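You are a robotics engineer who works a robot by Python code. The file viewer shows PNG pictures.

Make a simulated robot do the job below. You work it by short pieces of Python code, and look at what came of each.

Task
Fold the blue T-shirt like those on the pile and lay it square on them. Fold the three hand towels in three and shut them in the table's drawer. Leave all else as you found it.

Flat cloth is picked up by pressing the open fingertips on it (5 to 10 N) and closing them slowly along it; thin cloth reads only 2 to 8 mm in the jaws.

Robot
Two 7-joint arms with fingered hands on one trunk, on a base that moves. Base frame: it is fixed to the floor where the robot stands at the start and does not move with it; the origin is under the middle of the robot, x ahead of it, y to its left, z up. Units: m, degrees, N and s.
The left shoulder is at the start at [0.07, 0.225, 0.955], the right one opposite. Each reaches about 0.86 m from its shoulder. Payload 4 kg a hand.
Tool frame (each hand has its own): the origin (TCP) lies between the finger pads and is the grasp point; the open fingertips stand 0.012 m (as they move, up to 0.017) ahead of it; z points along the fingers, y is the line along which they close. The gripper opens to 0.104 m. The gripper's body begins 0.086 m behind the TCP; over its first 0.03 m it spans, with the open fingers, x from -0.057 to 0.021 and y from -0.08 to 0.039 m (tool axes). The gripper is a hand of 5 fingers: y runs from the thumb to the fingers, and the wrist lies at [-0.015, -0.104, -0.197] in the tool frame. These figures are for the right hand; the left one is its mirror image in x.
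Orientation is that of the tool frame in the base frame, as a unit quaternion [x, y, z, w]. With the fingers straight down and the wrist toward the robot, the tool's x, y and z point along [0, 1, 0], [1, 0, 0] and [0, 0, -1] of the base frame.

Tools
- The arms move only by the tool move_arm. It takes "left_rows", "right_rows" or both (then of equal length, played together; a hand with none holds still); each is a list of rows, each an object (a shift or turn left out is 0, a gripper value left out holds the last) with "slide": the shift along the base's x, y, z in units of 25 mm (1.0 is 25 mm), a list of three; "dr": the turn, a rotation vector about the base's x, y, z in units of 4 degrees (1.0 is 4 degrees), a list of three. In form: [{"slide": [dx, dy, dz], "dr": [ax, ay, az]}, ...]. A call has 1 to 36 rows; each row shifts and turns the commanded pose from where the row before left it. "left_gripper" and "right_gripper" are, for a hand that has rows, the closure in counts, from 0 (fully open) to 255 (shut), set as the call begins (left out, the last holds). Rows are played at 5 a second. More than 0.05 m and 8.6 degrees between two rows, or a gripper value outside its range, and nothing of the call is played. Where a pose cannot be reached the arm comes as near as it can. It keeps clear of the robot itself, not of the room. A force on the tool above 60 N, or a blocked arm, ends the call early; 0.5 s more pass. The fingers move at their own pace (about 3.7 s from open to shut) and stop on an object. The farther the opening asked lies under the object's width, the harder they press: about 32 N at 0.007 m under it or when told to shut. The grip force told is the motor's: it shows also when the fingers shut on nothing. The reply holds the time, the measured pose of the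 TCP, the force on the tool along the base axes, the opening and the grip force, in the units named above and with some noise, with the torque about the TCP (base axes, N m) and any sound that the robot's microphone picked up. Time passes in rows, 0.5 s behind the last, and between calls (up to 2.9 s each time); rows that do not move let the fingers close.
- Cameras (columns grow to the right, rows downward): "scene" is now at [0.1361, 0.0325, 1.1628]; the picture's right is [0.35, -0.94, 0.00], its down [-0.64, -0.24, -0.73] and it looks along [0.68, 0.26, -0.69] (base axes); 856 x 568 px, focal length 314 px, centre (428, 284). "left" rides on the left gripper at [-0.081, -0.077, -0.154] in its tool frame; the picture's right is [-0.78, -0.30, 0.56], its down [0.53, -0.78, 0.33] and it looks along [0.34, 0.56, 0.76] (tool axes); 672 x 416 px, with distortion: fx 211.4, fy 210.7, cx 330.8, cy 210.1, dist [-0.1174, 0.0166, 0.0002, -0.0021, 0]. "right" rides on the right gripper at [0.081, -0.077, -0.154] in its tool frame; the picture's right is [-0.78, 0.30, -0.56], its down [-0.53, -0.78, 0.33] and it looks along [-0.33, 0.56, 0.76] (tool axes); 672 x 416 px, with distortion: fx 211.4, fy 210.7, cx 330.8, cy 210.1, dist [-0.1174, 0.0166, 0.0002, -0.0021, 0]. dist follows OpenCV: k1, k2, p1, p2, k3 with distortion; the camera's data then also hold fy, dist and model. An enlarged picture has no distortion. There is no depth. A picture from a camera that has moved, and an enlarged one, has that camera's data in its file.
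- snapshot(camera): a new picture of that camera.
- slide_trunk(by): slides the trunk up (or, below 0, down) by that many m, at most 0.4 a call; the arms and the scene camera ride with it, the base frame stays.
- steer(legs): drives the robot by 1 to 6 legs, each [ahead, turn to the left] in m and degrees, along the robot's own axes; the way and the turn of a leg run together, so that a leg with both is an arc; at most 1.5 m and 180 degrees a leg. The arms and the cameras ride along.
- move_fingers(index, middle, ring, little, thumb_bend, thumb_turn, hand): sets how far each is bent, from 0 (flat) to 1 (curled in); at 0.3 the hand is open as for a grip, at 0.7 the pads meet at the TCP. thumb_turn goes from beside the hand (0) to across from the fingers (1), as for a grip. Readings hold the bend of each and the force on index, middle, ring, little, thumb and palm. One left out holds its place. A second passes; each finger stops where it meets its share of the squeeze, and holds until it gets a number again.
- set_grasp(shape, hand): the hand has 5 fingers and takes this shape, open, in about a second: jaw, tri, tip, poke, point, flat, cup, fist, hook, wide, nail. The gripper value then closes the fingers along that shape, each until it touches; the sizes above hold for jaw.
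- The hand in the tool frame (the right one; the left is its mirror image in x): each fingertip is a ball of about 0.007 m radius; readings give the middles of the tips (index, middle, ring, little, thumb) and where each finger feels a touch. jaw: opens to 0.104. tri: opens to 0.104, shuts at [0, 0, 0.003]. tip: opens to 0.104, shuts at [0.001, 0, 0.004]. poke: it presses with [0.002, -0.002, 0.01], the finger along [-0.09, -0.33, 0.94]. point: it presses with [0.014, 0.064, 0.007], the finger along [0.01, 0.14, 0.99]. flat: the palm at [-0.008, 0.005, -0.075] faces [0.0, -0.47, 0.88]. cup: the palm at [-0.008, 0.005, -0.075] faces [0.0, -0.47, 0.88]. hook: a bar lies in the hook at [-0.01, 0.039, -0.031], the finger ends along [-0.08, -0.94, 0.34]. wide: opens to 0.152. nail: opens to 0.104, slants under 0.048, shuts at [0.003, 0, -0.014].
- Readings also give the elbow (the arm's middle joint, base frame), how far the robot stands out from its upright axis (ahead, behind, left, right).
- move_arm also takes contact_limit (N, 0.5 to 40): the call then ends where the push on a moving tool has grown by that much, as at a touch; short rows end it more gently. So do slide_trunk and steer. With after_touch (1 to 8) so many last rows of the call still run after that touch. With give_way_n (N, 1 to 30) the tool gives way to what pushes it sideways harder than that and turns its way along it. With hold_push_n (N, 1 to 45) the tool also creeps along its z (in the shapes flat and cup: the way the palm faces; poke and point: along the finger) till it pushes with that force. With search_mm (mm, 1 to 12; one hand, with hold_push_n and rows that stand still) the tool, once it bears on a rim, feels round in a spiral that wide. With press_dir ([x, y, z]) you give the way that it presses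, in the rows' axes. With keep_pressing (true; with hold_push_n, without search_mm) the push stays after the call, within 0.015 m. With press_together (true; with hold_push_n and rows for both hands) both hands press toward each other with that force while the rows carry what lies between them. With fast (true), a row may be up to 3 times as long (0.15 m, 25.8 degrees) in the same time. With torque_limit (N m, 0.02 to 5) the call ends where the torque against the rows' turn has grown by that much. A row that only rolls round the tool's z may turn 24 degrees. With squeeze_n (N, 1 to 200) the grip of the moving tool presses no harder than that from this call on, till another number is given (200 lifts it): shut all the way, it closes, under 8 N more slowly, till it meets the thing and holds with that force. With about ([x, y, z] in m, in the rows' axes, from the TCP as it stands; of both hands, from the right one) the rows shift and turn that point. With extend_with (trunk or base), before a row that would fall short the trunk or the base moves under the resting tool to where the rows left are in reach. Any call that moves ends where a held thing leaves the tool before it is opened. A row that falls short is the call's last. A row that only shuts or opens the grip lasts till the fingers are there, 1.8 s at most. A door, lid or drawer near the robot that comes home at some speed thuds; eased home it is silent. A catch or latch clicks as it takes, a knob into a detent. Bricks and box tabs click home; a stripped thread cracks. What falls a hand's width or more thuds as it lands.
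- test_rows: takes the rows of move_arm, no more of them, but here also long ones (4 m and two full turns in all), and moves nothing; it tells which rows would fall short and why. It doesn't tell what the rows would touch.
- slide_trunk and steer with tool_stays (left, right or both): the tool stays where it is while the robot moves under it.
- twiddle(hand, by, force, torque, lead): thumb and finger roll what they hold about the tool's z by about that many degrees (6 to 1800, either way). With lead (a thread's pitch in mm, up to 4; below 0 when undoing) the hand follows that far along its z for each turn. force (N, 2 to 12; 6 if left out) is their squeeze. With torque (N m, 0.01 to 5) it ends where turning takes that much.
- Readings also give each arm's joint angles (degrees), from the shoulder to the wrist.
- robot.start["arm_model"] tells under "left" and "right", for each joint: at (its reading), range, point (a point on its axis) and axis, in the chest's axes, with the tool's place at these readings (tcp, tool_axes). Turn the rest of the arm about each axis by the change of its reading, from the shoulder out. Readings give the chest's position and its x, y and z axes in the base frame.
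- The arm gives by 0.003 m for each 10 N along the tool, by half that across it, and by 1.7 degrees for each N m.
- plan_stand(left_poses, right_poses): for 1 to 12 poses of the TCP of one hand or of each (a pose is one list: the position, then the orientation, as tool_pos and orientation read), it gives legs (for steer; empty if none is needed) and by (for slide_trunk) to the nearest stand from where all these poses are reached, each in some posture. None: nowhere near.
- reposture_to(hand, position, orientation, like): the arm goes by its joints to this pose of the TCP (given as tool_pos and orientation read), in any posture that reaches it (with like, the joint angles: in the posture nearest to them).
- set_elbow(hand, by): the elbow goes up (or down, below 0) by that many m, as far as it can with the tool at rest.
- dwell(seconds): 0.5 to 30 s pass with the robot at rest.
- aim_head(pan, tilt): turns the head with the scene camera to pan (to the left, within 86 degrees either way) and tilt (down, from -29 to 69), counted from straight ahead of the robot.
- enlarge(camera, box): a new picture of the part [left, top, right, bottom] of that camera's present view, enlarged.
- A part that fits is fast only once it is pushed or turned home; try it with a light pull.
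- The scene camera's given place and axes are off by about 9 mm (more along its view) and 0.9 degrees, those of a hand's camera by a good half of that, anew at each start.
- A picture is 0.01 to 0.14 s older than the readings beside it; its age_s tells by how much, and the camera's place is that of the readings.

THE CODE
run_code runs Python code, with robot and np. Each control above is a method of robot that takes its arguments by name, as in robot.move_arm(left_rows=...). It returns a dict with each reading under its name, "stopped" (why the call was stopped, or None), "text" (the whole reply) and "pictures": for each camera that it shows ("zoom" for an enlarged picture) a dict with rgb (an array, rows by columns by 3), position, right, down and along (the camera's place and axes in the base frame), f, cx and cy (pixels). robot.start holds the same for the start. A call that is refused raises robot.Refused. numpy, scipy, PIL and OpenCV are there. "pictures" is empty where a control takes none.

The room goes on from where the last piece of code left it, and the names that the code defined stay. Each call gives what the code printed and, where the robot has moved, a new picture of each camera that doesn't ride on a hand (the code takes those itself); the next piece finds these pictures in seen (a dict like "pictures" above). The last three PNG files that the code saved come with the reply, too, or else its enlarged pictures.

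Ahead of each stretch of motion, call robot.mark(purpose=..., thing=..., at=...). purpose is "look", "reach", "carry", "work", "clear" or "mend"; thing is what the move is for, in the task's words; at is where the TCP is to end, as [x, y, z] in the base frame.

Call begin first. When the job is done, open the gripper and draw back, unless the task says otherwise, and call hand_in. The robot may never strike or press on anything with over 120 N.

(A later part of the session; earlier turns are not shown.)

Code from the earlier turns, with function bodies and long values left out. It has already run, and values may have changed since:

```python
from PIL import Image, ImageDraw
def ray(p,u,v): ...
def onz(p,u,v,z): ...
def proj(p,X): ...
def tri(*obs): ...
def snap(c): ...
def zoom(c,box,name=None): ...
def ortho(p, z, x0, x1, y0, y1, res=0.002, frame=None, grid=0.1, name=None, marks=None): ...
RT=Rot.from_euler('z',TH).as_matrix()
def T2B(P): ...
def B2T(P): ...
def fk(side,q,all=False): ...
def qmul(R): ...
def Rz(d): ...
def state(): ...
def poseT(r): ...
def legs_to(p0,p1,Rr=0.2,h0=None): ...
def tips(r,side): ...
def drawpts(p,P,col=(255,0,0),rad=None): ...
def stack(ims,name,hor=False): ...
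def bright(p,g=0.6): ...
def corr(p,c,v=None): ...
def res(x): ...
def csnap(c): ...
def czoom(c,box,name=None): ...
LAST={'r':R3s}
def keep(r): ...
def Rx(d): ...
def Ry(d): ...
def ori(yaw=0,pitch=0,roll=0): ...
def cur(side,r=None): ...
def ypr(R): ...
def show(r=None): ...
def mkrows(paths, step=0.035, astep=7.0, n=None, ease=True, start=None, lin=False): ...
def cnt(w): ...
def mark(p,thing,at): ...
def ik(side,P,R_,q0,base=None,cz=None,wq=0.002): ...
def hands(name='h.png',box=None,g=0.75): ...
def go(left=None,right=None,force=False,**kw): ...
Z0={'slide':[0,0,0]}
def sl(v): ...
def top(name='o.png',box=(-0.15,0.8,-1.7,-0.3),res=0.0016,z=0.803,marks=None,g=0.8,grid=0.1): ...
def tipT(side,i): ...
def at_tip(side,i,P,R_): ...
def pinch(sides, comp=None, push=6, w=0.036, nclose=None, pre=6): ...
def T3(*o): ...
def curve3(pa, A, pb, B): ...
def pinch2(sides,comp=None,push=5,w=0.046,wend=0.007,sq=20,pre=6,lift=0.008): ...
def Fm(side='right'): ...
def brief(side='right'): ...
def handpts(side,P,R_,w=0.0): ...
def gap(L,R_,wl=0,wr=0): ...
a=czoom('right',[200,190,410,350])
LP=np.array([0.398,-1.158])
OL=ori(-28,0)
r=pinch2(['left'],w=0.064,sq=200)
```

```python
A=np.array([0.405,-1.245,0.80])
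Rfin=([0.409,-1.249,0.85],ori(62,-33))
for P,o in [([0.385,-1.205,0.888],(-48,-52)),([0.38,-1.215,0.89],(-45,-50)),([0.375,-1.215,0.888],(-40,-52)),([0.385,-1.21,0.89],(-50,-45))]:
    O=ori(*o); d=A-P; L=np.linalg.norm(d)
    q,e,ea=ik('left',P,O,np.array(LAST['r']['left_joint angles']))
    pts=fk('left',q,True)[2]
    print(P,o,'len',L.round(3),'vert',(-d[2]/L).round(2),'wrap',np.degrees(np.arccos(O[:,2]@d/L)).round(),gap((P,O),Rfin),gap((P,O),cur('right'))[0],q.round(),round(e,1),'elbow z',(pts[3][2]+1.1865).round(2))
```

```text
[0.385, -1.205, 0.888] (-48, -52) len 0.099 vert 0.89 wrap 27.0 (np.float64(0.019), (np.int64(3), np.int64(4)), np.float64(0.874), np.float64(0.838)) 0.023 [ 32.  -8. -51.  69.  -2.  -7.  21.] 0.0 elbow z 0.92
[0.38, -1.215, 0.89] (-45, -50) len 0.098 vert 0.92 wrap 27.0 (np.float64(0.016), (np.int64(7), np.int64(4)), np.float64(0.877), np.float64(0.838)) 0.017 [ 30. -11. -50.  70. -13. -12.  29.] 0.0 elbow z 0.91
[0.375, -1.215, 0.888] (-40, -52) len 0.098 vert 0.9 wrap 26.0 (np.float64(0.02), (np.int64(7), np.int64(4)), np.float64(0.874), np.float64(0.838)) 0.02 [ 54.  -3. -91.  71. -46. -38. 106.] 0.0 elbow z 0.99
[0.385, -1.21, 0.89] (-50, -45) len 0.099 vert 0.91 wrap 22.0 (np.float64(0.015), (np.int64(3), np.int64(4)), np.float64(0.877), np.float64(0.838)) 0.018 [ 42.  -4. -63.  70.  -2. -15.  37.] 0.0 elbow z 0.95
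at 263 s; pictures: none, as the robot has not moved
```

```python
mark('mend','blue T-shirt',[0.38,-1.212,0.89])
r=go(left=[([0.39,-1.18,0.85],ori(-35,-22)),([0.382,-1.208,0.872],ori(-45,-50))],step=0.012,astep=6,still=2); brief('left')
def pullstep(tl,tr,gain=0.0009,mx=0.008):
    rows={}
    for s,t in(('left',tl),('right',tr)):
        f=np.linalg.norm(Fm(s)); d=float(np.clip((t-f)*gain,-0.004,mx))
        rows[s+'_rows']=[sl([0,0,d/2])]*2+[Z0]*3
    r=keep(robot.move_arm(**rows)); brief('left'); brief('right'); return r
for i in range(4):
    r=pullstep(18,18)
    if r['stopped'] or min(np.linalg.norm(Fm(s)) for s in('left','right'))>14: break
hands(box=[230,150,470,380])
```

```text
t 265.6 stopped: None | base [-0.204 -0.96   0.2  ] chest z 1.1867
  left [ 0.3821 -1.2082  0.871 ] ypr [-45.4 -49.8   0.3] F [3.8 1.4 0.3] w 0.0 g 32.5 ff [0.1, 0.0, 0.1, 0.1, 0.0, 0.1] q [45.2, -1.7, -76.6, 68.9, -49.7, -21.8, 94.4] elb [ 0.11 -0.76  0.96]
  right [ 0.4087 -1.2478  0.829 ] ypr [ 62.  -33.1   0.4] F [-2.1  0.9 -3.8] w 0.0 g 32.2 ff [0.0, 0.0, 0.0, 0.0, 0.0, 0.0] q [32.3, 38.1, -19.7, 58.4, 112.4, -67.9, -85.8] elb [ 0.03 -1.38  0.97]
   ["left joints allow a turn about the tool's z of: [140.0, -30.0]"]
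left [ 0.3821 -1.2082  0.871 ] F [3.8 1.4 0.3] g 32.5 tips y [ 0.0053 -0.0005 -0.0074] 
left [ 0.3823 -1.2078  0.8788] F [ 3.8 -0.8 -3.1] g 31.9 tips y [ 0.0053 -0.0005 -0.0074] 
right [ 0.4088 -1.2477  0.8339] F [ -1.8  -1.1 -11.2] g 32.0 tips y [ 0.0054  0.0025 -0.0122] 
left [ 0.3832 -1.2086  0.8867] F [ 3.3 -0.5 -4.8] g 32.5 tips y [ 0.0053 -0.0005 -0.0074] 
right [ 0.4086 -1.2481  0.8385] F [ -1.3  -0.5 -13.6] g 31.9 tips y [ 0.0045  0.0018 -0.0122] 
left [ 0.3837 -1.2084  0.8937] F [ 4.2 -0.  -4.4] g 31.9 tips y [ 0.0053 -0.0005 -0.0074] 
right [ 0.4085 -1.2485  0.8402] F [ -0.6   0.  -14.2] g 32.5 tips y [ 0.0045  0.0018 -0.0122] 
left [ 0.384  -1.2089  0.9015] F [ 4.4 -0.8 -5.7] g 31.9 tips y [ 0.0053 -0.0012 -0.0074] 
right [ 0.4089 -1.2485  0.8421] F [  0.    0.  -16.4] g 31.9 tips y [ 0.0045  0.0018 -0.0122]
at 270 s; pictures: scene, h.png
```

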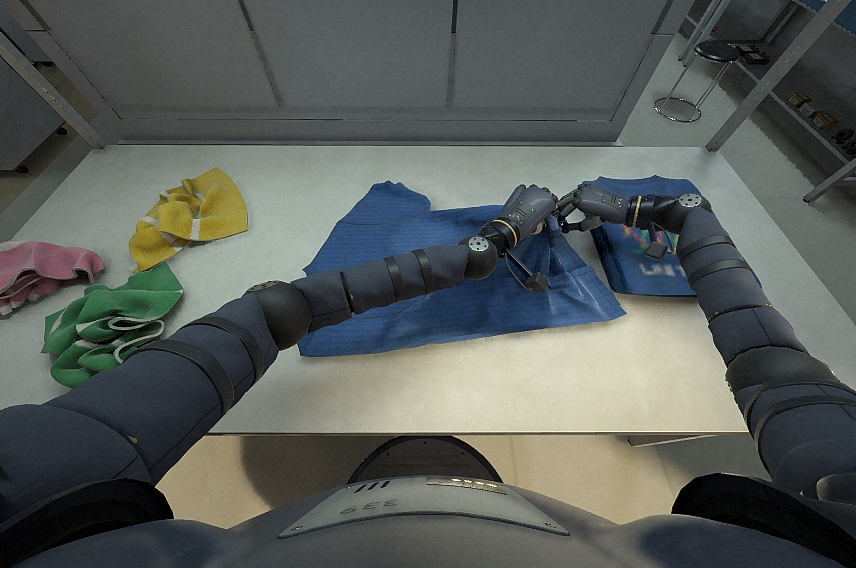

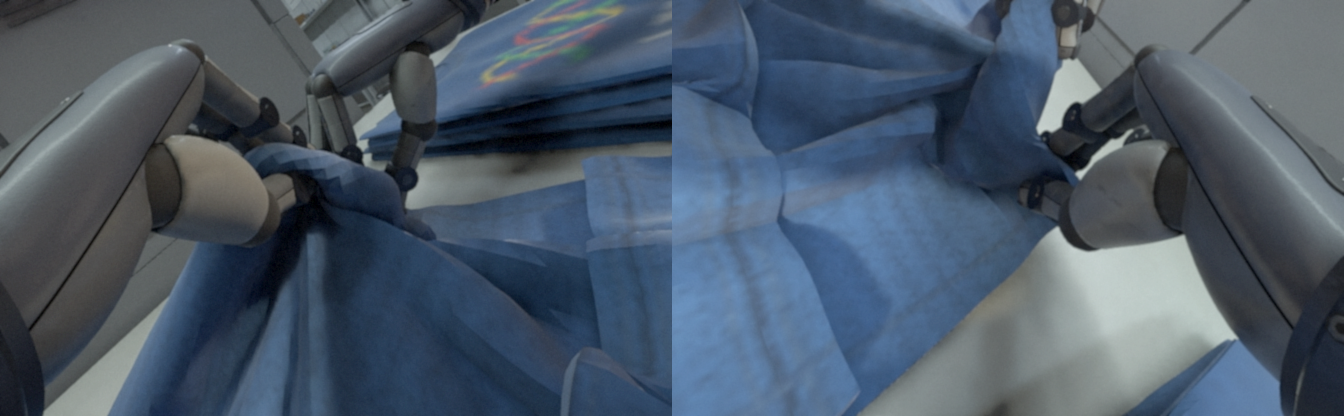

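```python
def FF(s): return np.linalg.norm(Fm(s))
for i in range(5):
    r=pullstep(20,17,mx=0.01)
    if r['stopped'] or FF('left')>16: break
hands(box=[230,150,470,380])
```

```text
left [ 0.3848 -1.2094  0.9092] F [ 5.9 -1.1 -8.2] g 32.1 tips y [ 0.0053 -0.0012 -0.0078] 
right [ 0.409  -1.2486  0.8428] F [ -0.6   0.6 -15.3] g 32.0 tips y [ 0.0052  0.0018 -0.0122] 
left [ 0.3853 -1.2091  0.9164] F [  4.6  -2.2 -11.6] g 32.2 tips y [ 0.0049 -0.0012 -0.0075] 
right [ 0.4093 -1.2482  0.8443] F [ -1.6   1.8 -15.3] g 31.8 tips y [ 0.0052  0.0018 -0.0131] 
left [ 0.3856 -1.2092  0.9217] F [  3.8  -2.7 -12.7] g 31.5 tips y [ 0.0049 -0.0012 -0.0075] 
right [ 0.4091 -1.2485  0.8451] F [ -1.3   3.  -14.7] g 32.3 tips y [ 0.0052  0.0018 -0.0131] 
left [ 0.3858 -1.2096  0.9276] F [  5.3  -2.9 -13.7] g 32.4 tips y [ 0.0049 -0.0012 -0.0075] 
right [ 0.4097 -1.2486  0.8458] F [ -0.8   1.4 -17.5] g 32.4 tips y [ 0.0041  0.0018 -0.012 ] 
left [ 0.3864 -1.2097  0.9305] F [  6.5  -2.4 -15.1] g 31.9 tips y [ 0.0049 -0.0012 -0.0075] 
right [ 0.41   -1.2486  0.846 ] F [ -0.9   1.5 -17. ] g 32.4 tips y [ 0.0051  0.0018 -0.012 ]
at 276 s; pictures: scene, h.png
```

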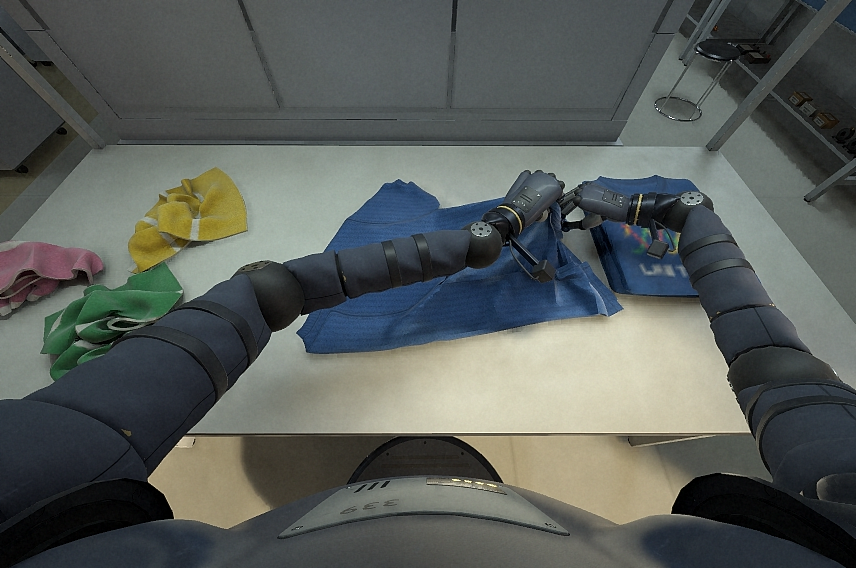

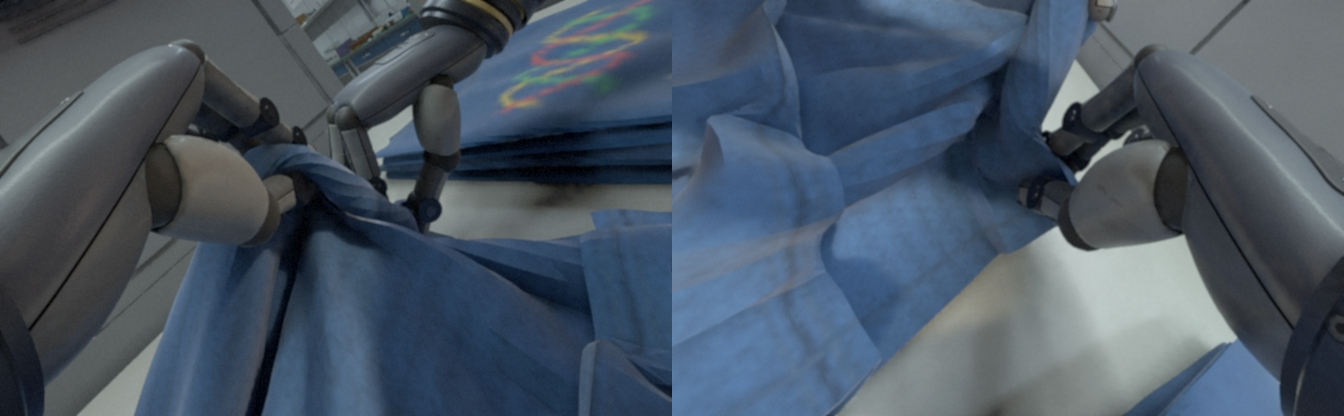

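```python
def pullstep2(tl,tr,extra=None):
    rows={}
    for s,t,g,mx in(('left',tl,0.0022,0.018),('right',tr,0.0010,0.009)):
        d=float(np.clip((t-FF(s))*g,-0.003,mx))
        row=sl([0,0,d/3])
        if extra and s in extra: row['dr']=(np.array(extra[s])/3/4).tolist()
        rows[s+'_rows']=[row]*3+[Z0]*3
    r=keep(robot.move_arm(**rows)); brief('left'); brief('right'); print('  sum',(Fm('left')+Fm('right')).round(1)); return r
prev=30
for i,(tl,tr) in enumerate([(25,24),(31,30),(35,35),(37,37)]):
    r=pullstep2(tl,tr,{'left':RT@Rz(-45)@np.array([0,5.,0])} if i<2 else None)
    tot=np.linalg.norm(Fm('left')+Fm('right'))
    if r['stopped'] or tot<prev-8: break
    prev=tot
hands(box=[230,150,470,380])
```

```text
left [ 0.3876 -1.2102  0.9429] F [  7.   -4.2 -23.4] g 31.7 tips y [ 0.0044 -0.0009 -0.0093] 
right [ 0.4108 -1.2486  0.8506] F [ -2.1   1.7 -18.4] g 31.8 tips y [ 0.0035 -0.001  -0.0119] 
  sum [  4.9  -2.5 -41.8]
left [ 0.3868 -1.2105  0.9571] F [  6.5  -3.  -21.8] g 32.3 tips y [ 0.0044 -0.0009 -0.0093] 
right [ 0.4106 -1.2482  0.857 ] F [ -0.6   0.6 -20.4] g 31.4 tips y [ 0.0035 -0.0039 -0.0119] 
  sum [  5.9  -2.4 -42.2]
left [ 0.3862 -1.211   0.9768] F [  5.6  -3.1 -17.8] g 32.0 tips y [ 0.0034 -0.0013 -0.0096] 
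right [ 0.4099 -1.2484  0.8657] F [  0.2   1.  -22.5] g 32.0 tips y [ 0.0055 -0.0049 -0.0119] 
  sum [  5.8  -2.1 -40.3]
left [ 0.3877 -1.2105  0.9909] F [  5.3  -3.9 -25.6] g 32.1 tips y [ 0.0034 -0.0013 -0.0096] 
right [ 0.4117 -1.2493  0.8766] F [ -0.8   1.4 -18.2] g 31.9 tips y [ 0.0035 -0.0049 -0.0096] 
  sum [  4.5  -2.5 -43.8]
at 285 s; pictures: scene, h.png
```

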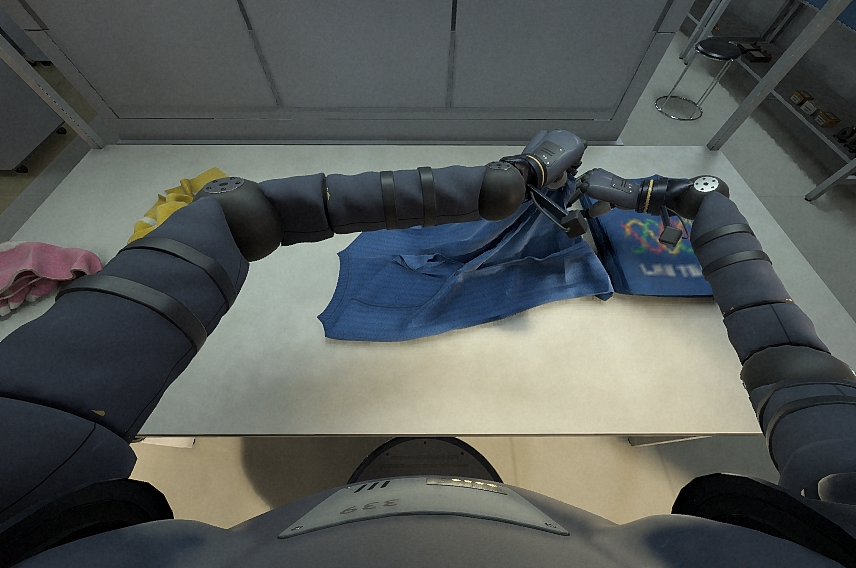

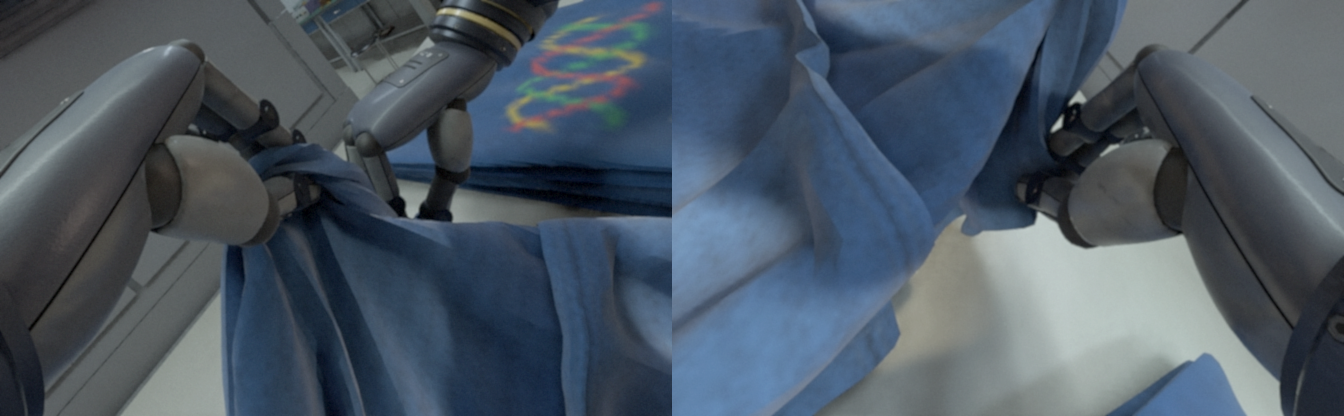

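```python
a=czoom('right',[250,215,380,330]); drawpts(bright(a,0.6),[T2B([0.405,-1.245,0.80])]).resize((1008,624),Image.LANCZOS).save('a.png')
b=czoom('scene',[500,150,650,320]); drawpts(bright(b,0.6),[T2B([0.405,-1.245,0.80])]).save('b.png')
c=czoom('left',[290,190,450,340]); drawpts(bright(c,0.6),[T2B([0.405,-1.245,0.80])]).save('c.png')
show()
```

```text
t 284.4 stopped: None | base [-0.204 -0.96   0.2  ] chest z 1.1862
  left [ 0.3877 -1.2105  0.9909] ypr [-45.4 -39.1   0.8] F [  5.3  -3.9 -25.6] w 0.0 g 32.1 ff [0.0, 0.0, 0.0, 0.0, 0.0, 0.1] q [73.5, 1.2, -88.9, 83.5, 3.7, -39.2, 74.0] elb [ 0.19 -0.75  1.09]
  right [ 0.4117 -1.2493  0.8766] ypr [ 61.7 -32.4   0.8] F [ -0.8   1.4 -18.2] w 0.0 g 31.9 ff [0.0, 0.0, 0.0, 0.1, 0.0, 0.0] q [33.0, 41.7, -19.0, 66.9, 111.0, -67.6, -76.6] elb [ 0.02 -1.4   0.99]
   ["left joints allow a turn about the tool's z of: [100.0, -60.0]", "right joints allow a turn about the tool's z of: [40.0, -100.0]"]
at 285 s; pictures: a.png, b.png, c.png
```

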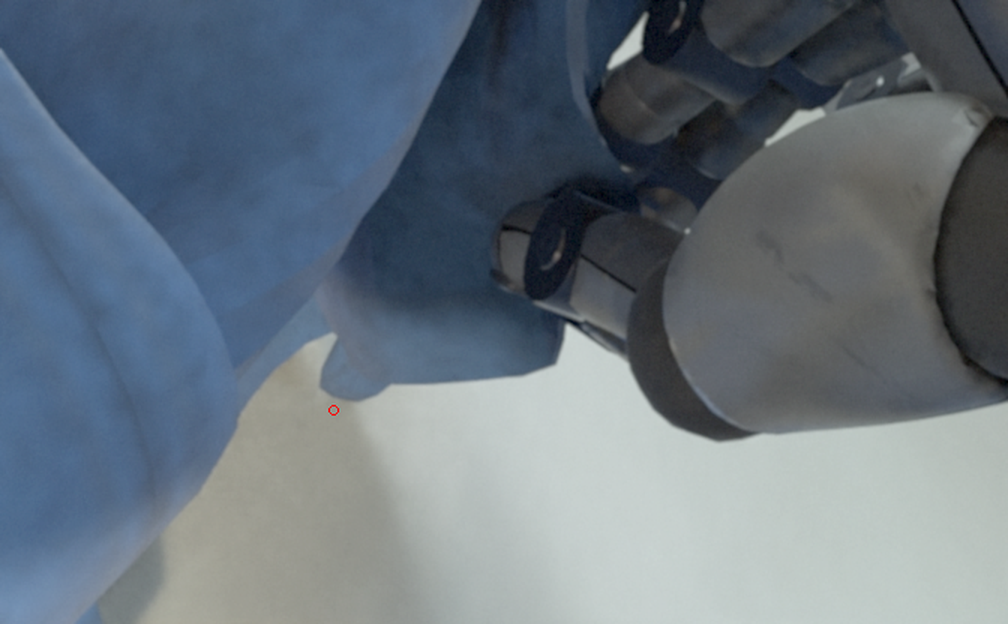

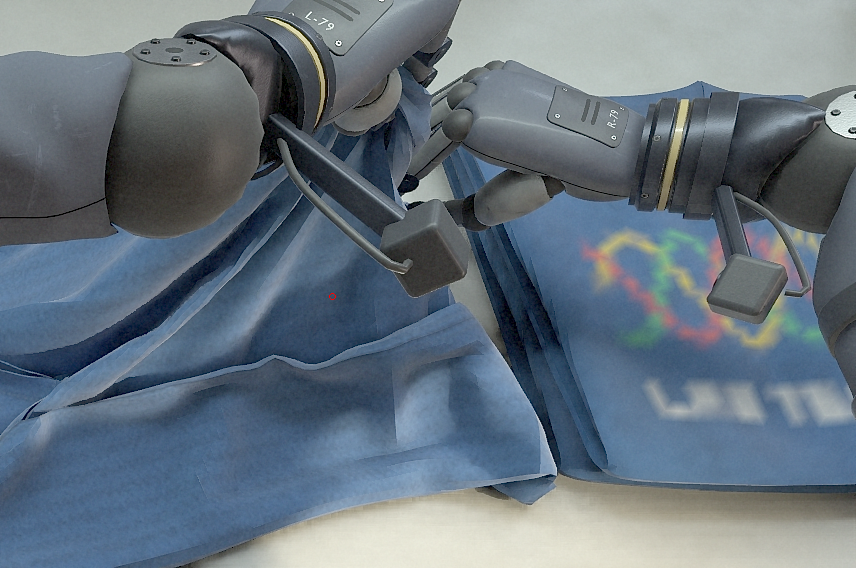

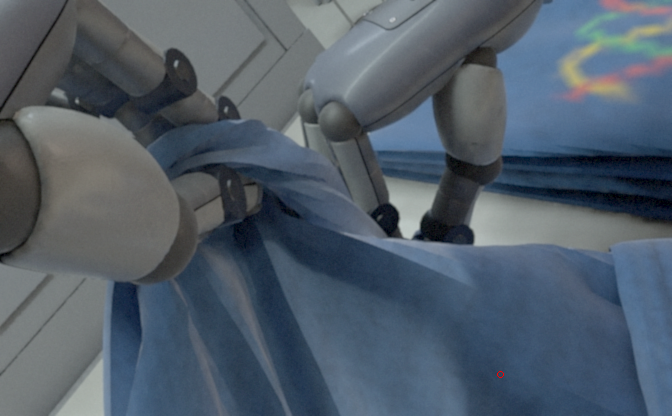

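```python
ims=[]
for i in range(3):
    r=keep(robot.move_arm(left_rows=[sl([0,0,0.004])]*3+[Z0]*3,right_rows=[sl([0,0,0.004])]*3+[Z0]*3)); brief('left'); brief('right')
    tot=np.linalg.norm(Fm('left')+Fm('right')); print('  sum',tot.round(1))
    a=czoom('right',[250,215,380,345]); ims.append(drawpts(bright(a,0.6),[T2B([0.405,-1.245,0.80])]))
    if r['stopped'] or tot<15: break
stack(ims,'a.png',hor=True)
```

```text
left [ 0.3853 -1.2094  1.003 ] F [  6.8  -3.5 -25.4] g 31.9 tips y [ 0.0019 -0.0035 -0.0121] 
right [ 0.4116 -1.2506  0.9032] F [ 2.5 -0.9 -2.9] g 32.1 tips y [ 0.0035 -0.0045 -0.0101] 
  sum 30.1
left [ 0.3862 -1.2102  1.0134] F [  6.2  -3.5 -27.4] g 32.1 tips y [ 0.0004 -0.0035 -0.0121] 
right [ 0.412  -1.2509  0.9144] F [ 1.8 -1.1 -5. ] g 32.3 tips y [ 0.0048 -0.0056 -0.0101] 
  sum 33.7
left [ 0.3876 -1.2108  1.0239] F [  5.3  -2.  -30.3] g 32.1 tips y [ 0.0002 -0.0035 -0.0144] 
right [ 0.413  -1.2512  0.9246] F [ 2.3 -0.3 -9.3] g 32.0 tips y [ 0.0048 -0.0054 -0.0082] 
  sum 40.4
at 289 s; pictures: scene
```

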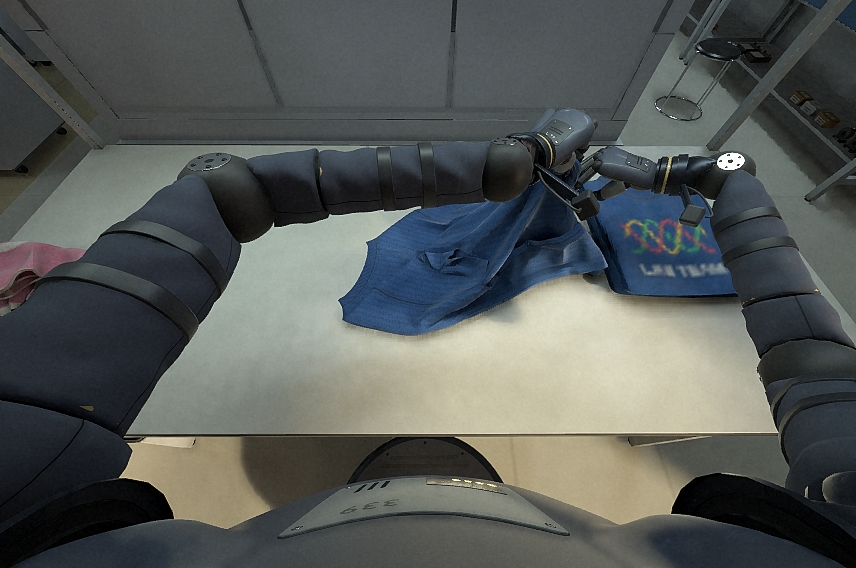

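```python
stack([i.resize((448,277)) for i in ims],'a.png',hor=True)
a=czoom('right',[230,200,400,380]); drawpts(bright(a,0.55),[T2B([0.405,-1.245,0.80])]).resize((1008,624),Image.LANCZOS).save('b.png')
b=czoom('scene',[420,130,660,330]); drawpts(bright(b,0.6),[T2B([0.405,-1.245,0.80])]).save('c.png')
```

```text
at 289 s; pictures: a.png, b.png, c.png
```

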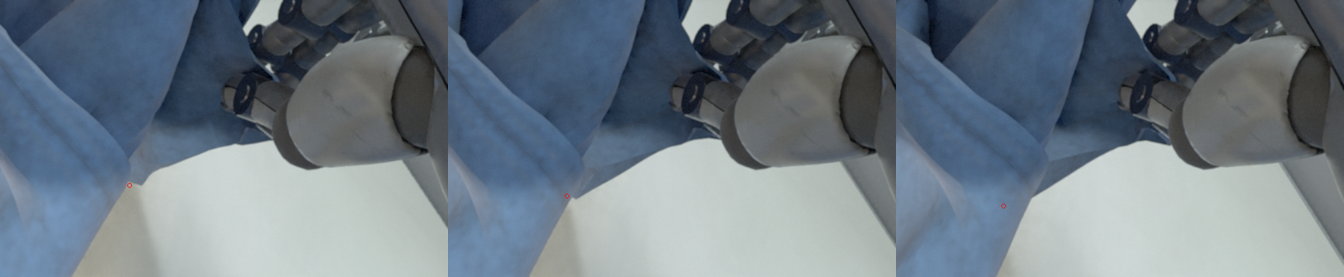

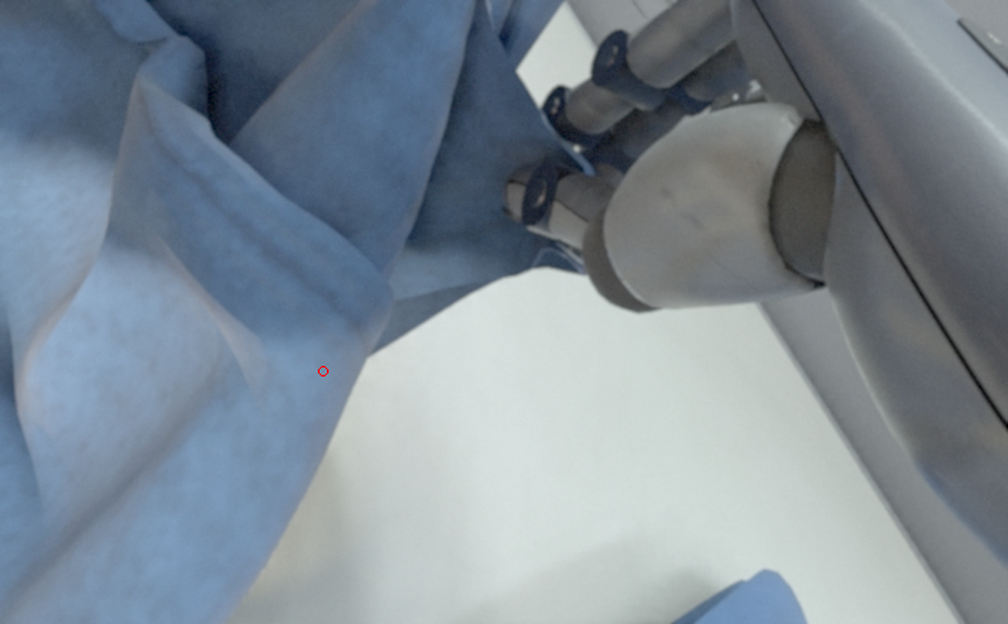

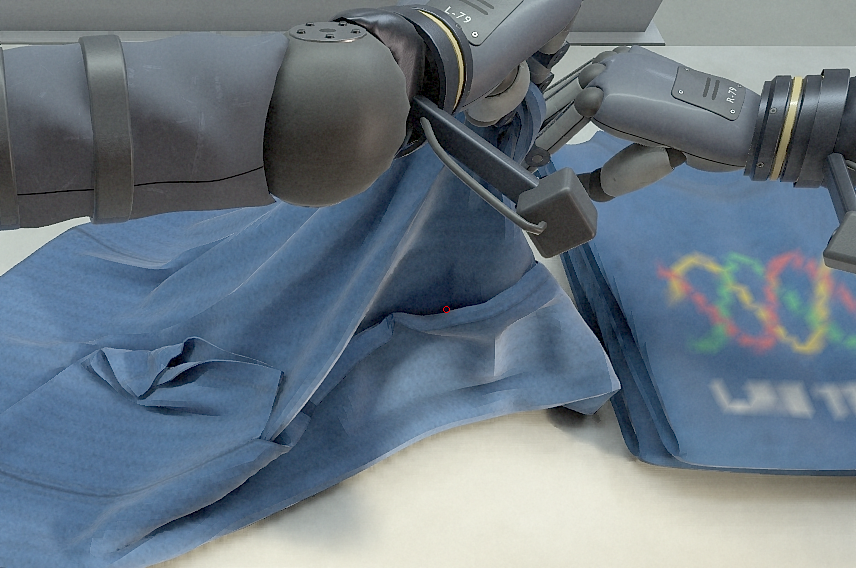

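```python
for i in range(5):
    pr,Rr=cur('right'); g=gap(cur('left'),(pr+[0,-0.002,0.014],Rr))[0]; print('gap',g)
    dl=float(np.clip((31-FF('left'))*0.002,0,0.012)); dr_=float(np.clip((32-FF('right'))*0.0015,0,0.015))
    r=keep(robot.move_arm(left_rows=[sl([0,0,dl/3])]*3+[Z0]*3,right_rows=[sl([0,-0.0007 if g>0.012 else -0.002,dr_/3])]*3+[Z0]*3)); brief('left'); brief('right')
    tot=np.linalg.norm(Fm('left')+Fm('right')); print('  sum',tot.round(1))
    if r['stopped'] or tot<20 or FF('right')<5: break
a=czoom('right',[230,200,400,380]); drawpts(bright(a,0.55),[T2B([0.405,-1.245,0.80])]).save('b.png')
```

```text
gap 0.026
left [ 0.3881 -1.2112  1.024 ] F [  5.1  -1.9 -29.3] g 31.8 tips y [ 0.0002 -0.0037 -0.0144] 
right [ 0.4134 -1.2529  0.9374] F [  1.3   1.2 -15.4] g 32.0 tips y [ 0.0048 -0.0054 -0.0095] 
  sum 45.2
gap 0.023
left [ 0.3892 -1.2113  1.0252] F [  5.4  -3.8 -29.9] g 32.5 tips y [-0.0007 -0.0037 -0.0144] 
right [ 0.4143 -1.2551  0.9481] F [  1.3   1.2 -25. ] g 32.2 tips y [ 0.0048 -0.0054 -0.0095] 
  sum 55.4
gap 0.024
left [ 0.3893 -1.2117  1.0256] F [  5.1  -3.  -28.1] g 31.9 tips y [-0.0007 -0.0037 -0.0144] 
right [ 0.4143 -1.2578  0.9601] F [  1.9   2.3 -22.3] g 32.2 tips y [ 0.0042 -0.0083 -0.0082] 
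  sum 50.9
gap 0.024
left [ 0.3898 -1.2121  1.0295] F [  5.6  -2.5 -30.4] g 32.4 tips y [-0.0007 -0.0037 -0.0147] 
right [ 0.4143 -1.2583  0.9683] F [  0.6   1.3 -31.7] g 31.9 tips y [ 0.0042 -0.0083 -0.009 ] 
  sum 62.4
gap 0.023
left [ 0.3898 -1.2121  1.0294] F [  5.5  -2.5 -30.2] g 31.7 tips y [-0.0007 -0.0037 -0.0147] 
right [ 0.4138 -1.2603  0.9682] F [  0.9   3.  -32.3] g 31.9 tips y [ 0.0042 -0.0083 -0.009 ] 
  sum 62.8
at 296 s; pictures: scene, b.png
```

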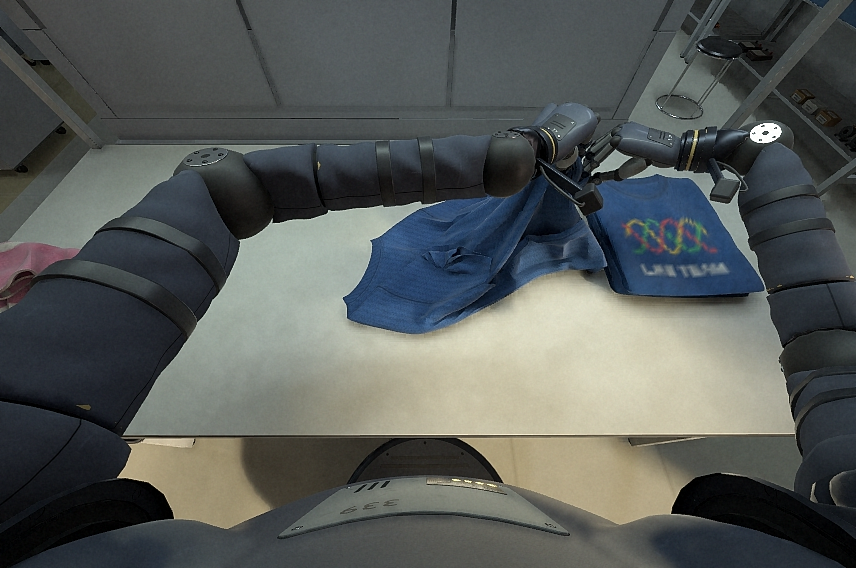

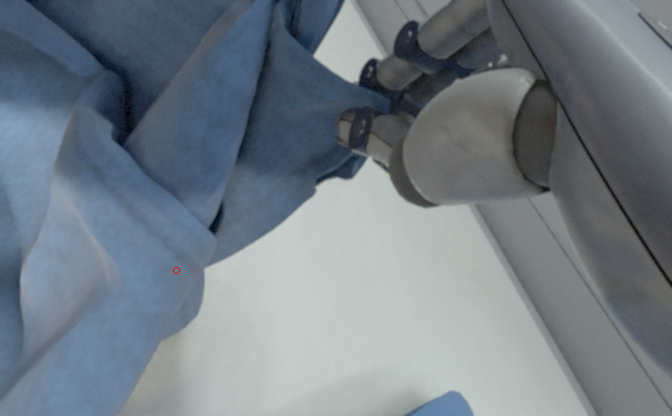

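```python
for i in range(5):
    dl=float(np.clip((39-FF('left'))*0.002,0,0.010)); dr_=float(np.clip((39-FF('right'))*0.001,0,0.006))
    r=keep(robot.move_arm(left_rows=[sl([0,0,dl/2])]*2+[Z0]*3,right_rows=[sl([0,0,dr_/2])]*2+[Z0]*3)); brief('left'); brief('right')
    tot=np.linalg.norm(Fm('left')+Fm('right')); print('  sum',tot.round(1))
    if r['stopped'] or tot<45 or tot>75: break
a=czoom('right',[230,200,400,380]); drawpts(bright(a,0.55),[T2B([0.405,-1.245,0.80])]).save('b.png')
print(r['text'].split('\n')[-2:])
```

```text
left [ 0.3899 -1.213   1.0396] F [  4.6  -3.9 -30. ] g 31.5 tips y [-0.0027 -0.0043 -0.0168] 
right [ 0.4142 -1.2605  0.973 ] F [  1.4   3.6 -31.7] g 32.3 tips y [ 0.0025 -0.0092 -0.01  ] 
  sum 62.0
left [ 0.3892 -1.2132  1.0493] F [  4.9  -3.2 -30.2] g 31.9 tips y [-0.0027 -0.0016 -0.0147] 
right [ 0.4148 -1.2603  0.9773] F [  0.4   2.7 -34.5] g 32.6 tips y [ 0.0018 -0.0092 -0.0108] 
  sum 64.9
left [ 0.3904 -1.2137  1.0558] F [  3.9  -4.5 -34.9] g 32.4 tips y [-0.0027 -0.0003 -0.0147] 
right [ 0.4151 -1.2601  0.9793] F [  0.1   3.  -38.3] g 31.9 tips y [ 0.0018 -0.0092 -0.0108] 
  sum 73.3
left [ 0.3886 -1.2129  1.0651] F [  6.4  -4.6 -32.7] g 32.0 tips y [-0.0027 -0.0021 -0.014 ] 
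right [ 0.4145 -1.2611  0.9894] F [  1.6   1.3 -24.6] g 31.5 tips y [ 0.0029 -0.0108 -0.0107] 
  sum 57.9
left [ 0.3897 -1.2138  1.0708] F [  5.2  -5.  -38.9] g 32.3 tips y [-0.0027 -0.0021 -0.014 ] 
right [ 0.415  -1.2611  0.9936] F [  1.3   1.2 -26.8] g 31.9 tips y [ 0.0024 -0.0108 -0.0107] 
  sum 66.1
['chest axes: [[0.9434, 0.3316, -0.0082], [-0.3316, 0.9434, 0.0044], [0.0092, -0.0014, 1.0]]', 'head pan, tilt: [0.0, 57.9]']
at 303 s; pictures: scene, b.png
```

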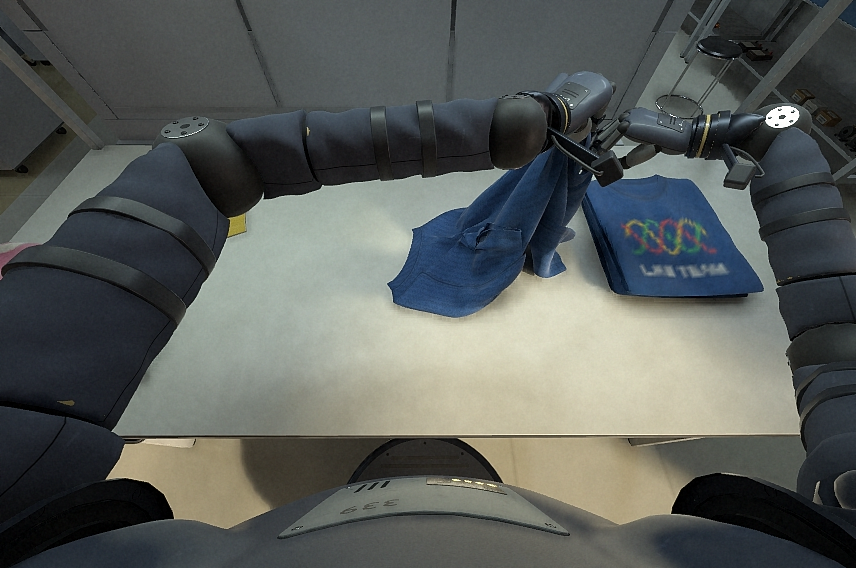

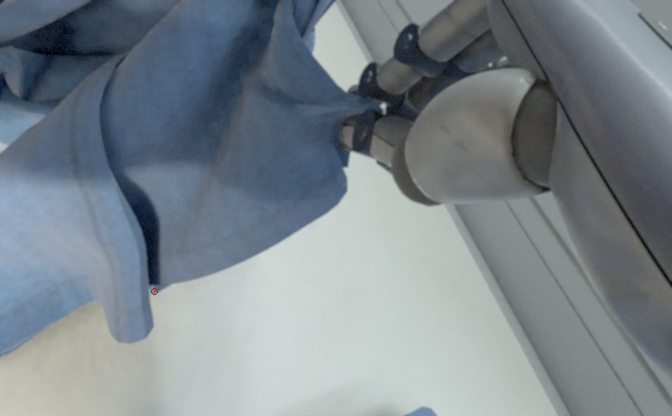

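```python
A=np.array([0.413,-1.247,0.80])
def arc(L,ang,dy): 
    h=np.sqrt(L*L-dy*dy); return A+[-h*np.sin(np.radians(ang)),dy,h*np.cos(np.radians(ang))]
Lw=[(arc(0.245,5,0.035),ori(-45,-39)),(arc(0.245,30,0.04),ori(-38,-35)),(arc(0.245,55,0.045),ori(-30,-30))]
Rw=[(arc(0.175,0,-0.014),ori(62,-33)),(arc(0.175,28,-0.022),ori(52,-31)),(arc(0.175,55,-0.03),ori(42,-28))]
for a_,b_ in zip(Lw,Rw): print(a_[0].round(3),b_[0].round(3),gap(a_,b_))
t=go(left=Lw,right=Rw,test=True,step=0.015)
```

```text
[ 0.392 -1.212  1.042] [ 0.413 -1.261  0.974] (np.float64(0.026), (np.int64(3), np.int64(5)), np.float64(1.029), np.float64(0.963))
[ 0.292 -1.207  1.009] [ 0.331 -1.269  0.953] (np.float64(0.043), (np.int64(3), np.int64(5)), np.float64(0.997), np.float64(0.942))
[ 0.216 -1.202  0.938] [ 0.272 -1.277  0.899] (np.float64(0.056), (np.int64(4), np.int64(6)), np.float64(0.927), np.float64(0.888))
18 rows: every row is in reach
left fingertips at the last pose, as now bent (base frame): [[1.111, -0.68, 0.963], [1.117, -0.663, 0.963], [1.119, -0.647, 0.967], [1.117, -0.631, 0.978], [1.104, -0.667, 0.956]]
right fingertips at the last pose, as now bent (base frame): [[1.19, -0.723, 0.907], [1.198, -0.744, 0.906], [1.218, -0.743, 0.91], [1.23, -0.754, 0.922], [1.188, -0.734, 0.902]]
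at 304 s; pictures: scene
```

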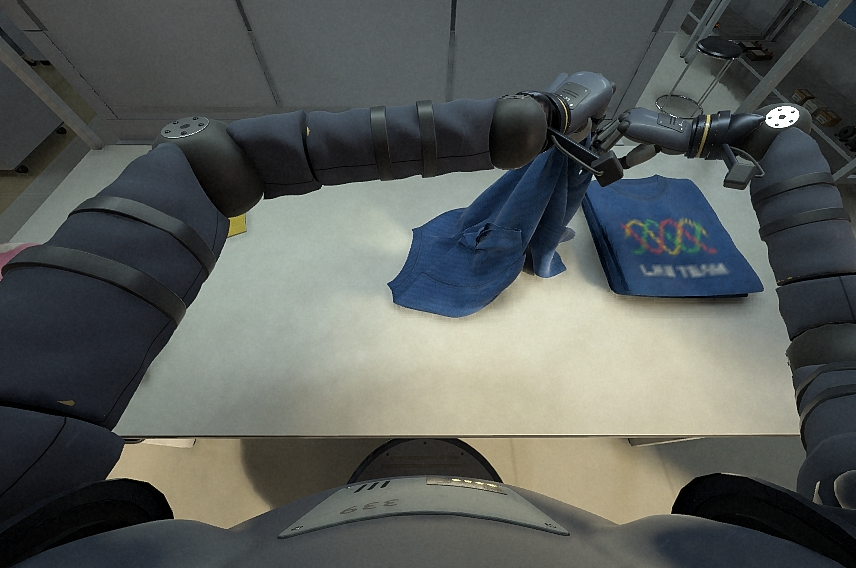

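```python
mark('mend','blue T-shirt',[0.216,-1.202,0.938])
dl=np.array([0,0,-0.012]); dr_=np.array([0,0,-0.008])
r=go(left=[(p+dl,o) for p,o in Lw],right=[(p+dr_,o) for p,o in Rw],step=0.015,still=3); brief('left'); brief('right')
def anchor_est():
    out=[]
    for s in('left','right'):
        p=cur(s)[0]; f=Fm(s)-np.array([1.3,-0.5,0.5])
        out.append((p+f*(0.80-p[2]+0.005)/f[2]).round(3) if f[2]<-3 else None)
    return out
print(anchor_est())
```

```text
t 308.5 stopped: None | base [-0.204 -0.96   0.2  ] chest z 1.1868
  left [ 0.216  -1.1967  0.951 ] ypr [-29.8 -31.8   0.1] F [13.8 -3.8 -5.4] w 0.0 g 32.1 ff [0.0, 0.0, 0.1, 0.0, 0.1, 0.1] q [61.1, -7.0, -93.2, 106.6, -5.7, -86.2, 79.3] elb [ 0.15 -0.8   1.03]
  right [ 0.2694 -1.2751  0.9015] ypr [ 42.4 -28.7  -1. ] F [ 9.3  0.3 -5.7] w 0.0 g 32.2 ff [0.0, 0.1, 0.1, 0.1, 0.0, 0.0] q [-21.7, 64.2, 9.6, 113.9, 107.4, -31.8, -51.7] elb [-0.16 -1.48  1.05]
   ["left joints allow a turn about the tool's z of: [90.0, -20.0]", "right joints allow a turn about the tool's z of: [10.0, -170.0]"]
left [ 0.216  -1.1967  0.951 ] F [13.8 -3.8 -5.4] g 32.1 tips y [ 0.0001  0.0028 -0.0088] 
right [ 0.2694 -1.2751  0.9015] F [ 9.3  0.3 -5.7] g 32.2 tips y [ 0.0046 -0.0104 -0.0057] 
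[array([ 0.525, -1.278,  0.805]), array([ 0.394, -1.263,  0.805])]
at 309 s; pictures: scene
```

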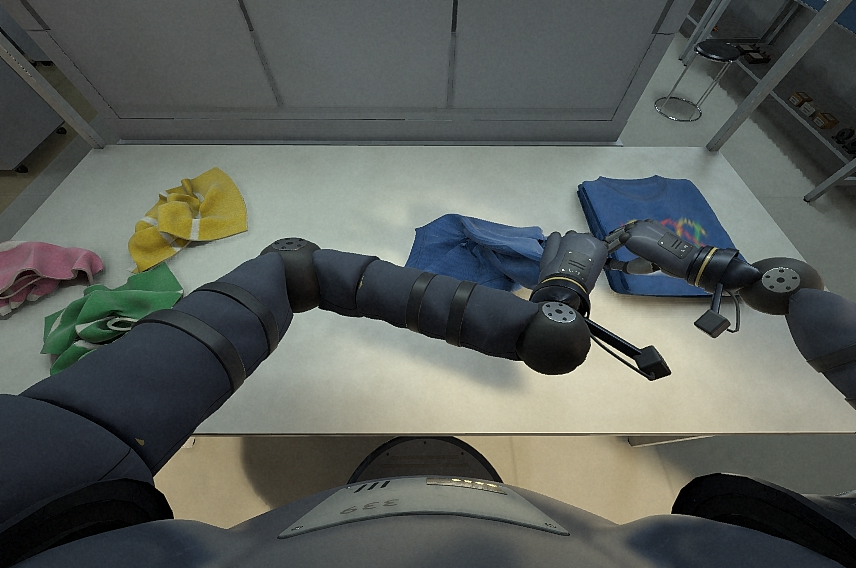

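```python
mark('mend','blue T-shirt',[0.10,-1.20,0.92])
r=keep(robot.move_arm(left_rows=[sl([-0.006,0,-0.005])]*5+[Z0]*2,right_rows=[sl([-0.005,0,-0.004])]*5+[Z0]*2)); brief('left'); brief('right')
for i in range(3):
    r=keep(robot.steer(legs=[[-0.015,0]])); brief('left'); brief('right'); print('  sum',(Fm('left')+Fm('right')).round(1),poseT(r).round(3))
    if r['stopped'] or max(FF('left'),FF('right'))>33 or min(FF('left'),FF('right'))<6: break
hands(box=[230,100,470,330])
```

```text
left [ 0.1885 -1.1967  0.9263] F [17.8 -2.5 -6.1] g 31.5 tips y [ 0.0008  0.003  -0.0083] 
right [ 0.2457 -1.2762  0.8818] F [11.7  0.7 -6.6] g 32.0 tips y [ 0.0057 -0.0089 -0.0043] 
left [ 0.171  -1.1969  0.9277] F [16.4 -3.6 -5.8] g 31.8 tips y [ 0.0008  0.003  -0.0083] 
right [ 0.2291 -1.2758  0.8828] F [ 8.   0.5 -6.2] g 31.8 tips y [ 0.0057 -0.0089 -0.0043] 
  sum [ 24.4  -3.1 -12. ] [-0.218 -0.96   0.1  ]
left [ 0.1622 -1.1966  0.9265] F [14.5 -2.7 -6.1] g 31.5 tips y [ 0.0008  0.003  -0.0083] 
right [ 0.2163 -1.2756  0.8855] F [10.7  1.3 -7.8] g 32.2 tips y [ 0.0057 -0.0089 -0.0043] 
  sum [ 25.2  -1.4 -13.9] [-0.23  -0.963  0.1  ]
left [ 0.1521 -1.196   0.9262] F [13.  -2.9 -6.2] g 32.2 tips y [ 0.0008  0.003  -0.0083] 
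right [ 0.203  -1.2755  0.8878] F [11.2  1.2 -7.1] g 32.2 tips y [ 0.0065 -0.0091 -0.0014] 
  sum [ 24.2  -1.7 -13.3] [-0.244 -0.963  0.1  ]
at 314 s; pictures: scene, h.png
```

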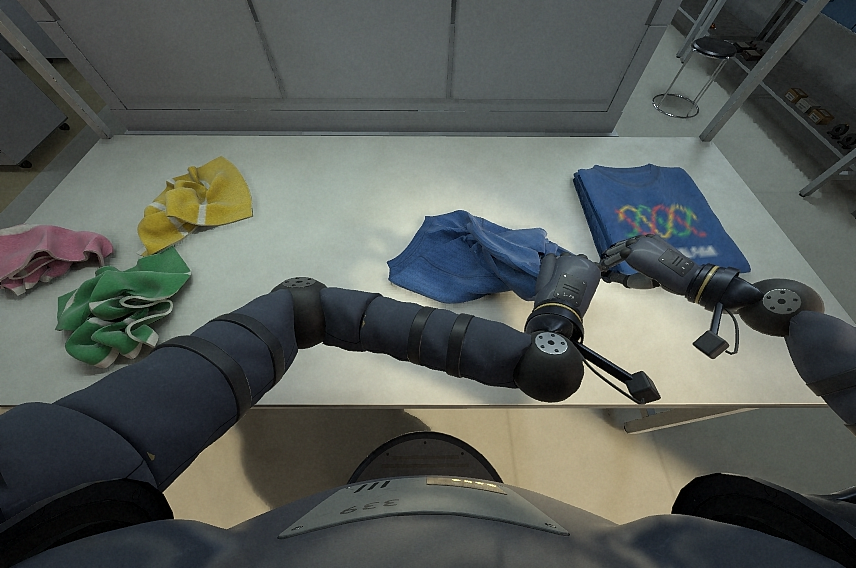

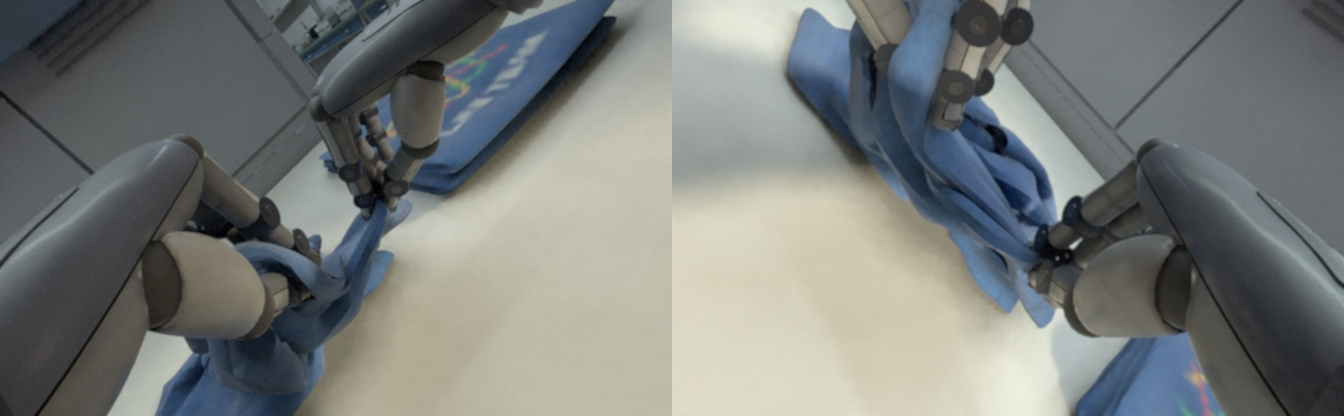

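```python
mark('mend','blue T-shirt',[-0.2,-1.20,0.926])
for d in(0.10,0.10):
    r=keep(robot.steer(legs=[[-d,0]],contact_limit=22)); brief('left'); brief('right'); print('  sum',(Fm('left')+Fm('right')).round(1),poseT(r).round(3),anchor_est())
    if r['stopped'] or max(FF('left'),FF('right'))>28 or FF('left')+FF('right')<12: break
hands(box=[230,60,470,330])
```

```text
left [ 0.0574 -1.1957  0.9249] F [13.5 -2.4 -4.6] g 32.1 tips y [ 0.0008  0.003  -0.0083] 
right [ 0.1056 -1.2757  0.8888] F [10.5  1.  -7.7] g 31.6 tips y [ 0.0078 -0.0095  0.0001] 
  sum [ 24.   -1.4 -12.3] [-0.346 -0.96  -0.1  ] [array([ 0.344, -1.24 ,  0.805]), array([ 0.2  , -1.26 ,  0.805])]
left [-0.0372 -1.1956  0.925 ] F [12.9 -1.4 -5.5] g 31.7 tips y [ 0.0008  0.003  -0.0083] 
right [ 0.0082 -1.276   0.8905] F [15.3  2.6 -9.9] g 32.2 tips y [ 0.0078 -0.0095  0.0001] 
  sum [ 28.2   1.2 -15.4] [-0.446 -0.96   0.1  ] [array([ 0.195, -1.214,  0.805]), array([ 0.123, -1.251,  0.805])]
at 320 s; pictures: scene, h.png
```

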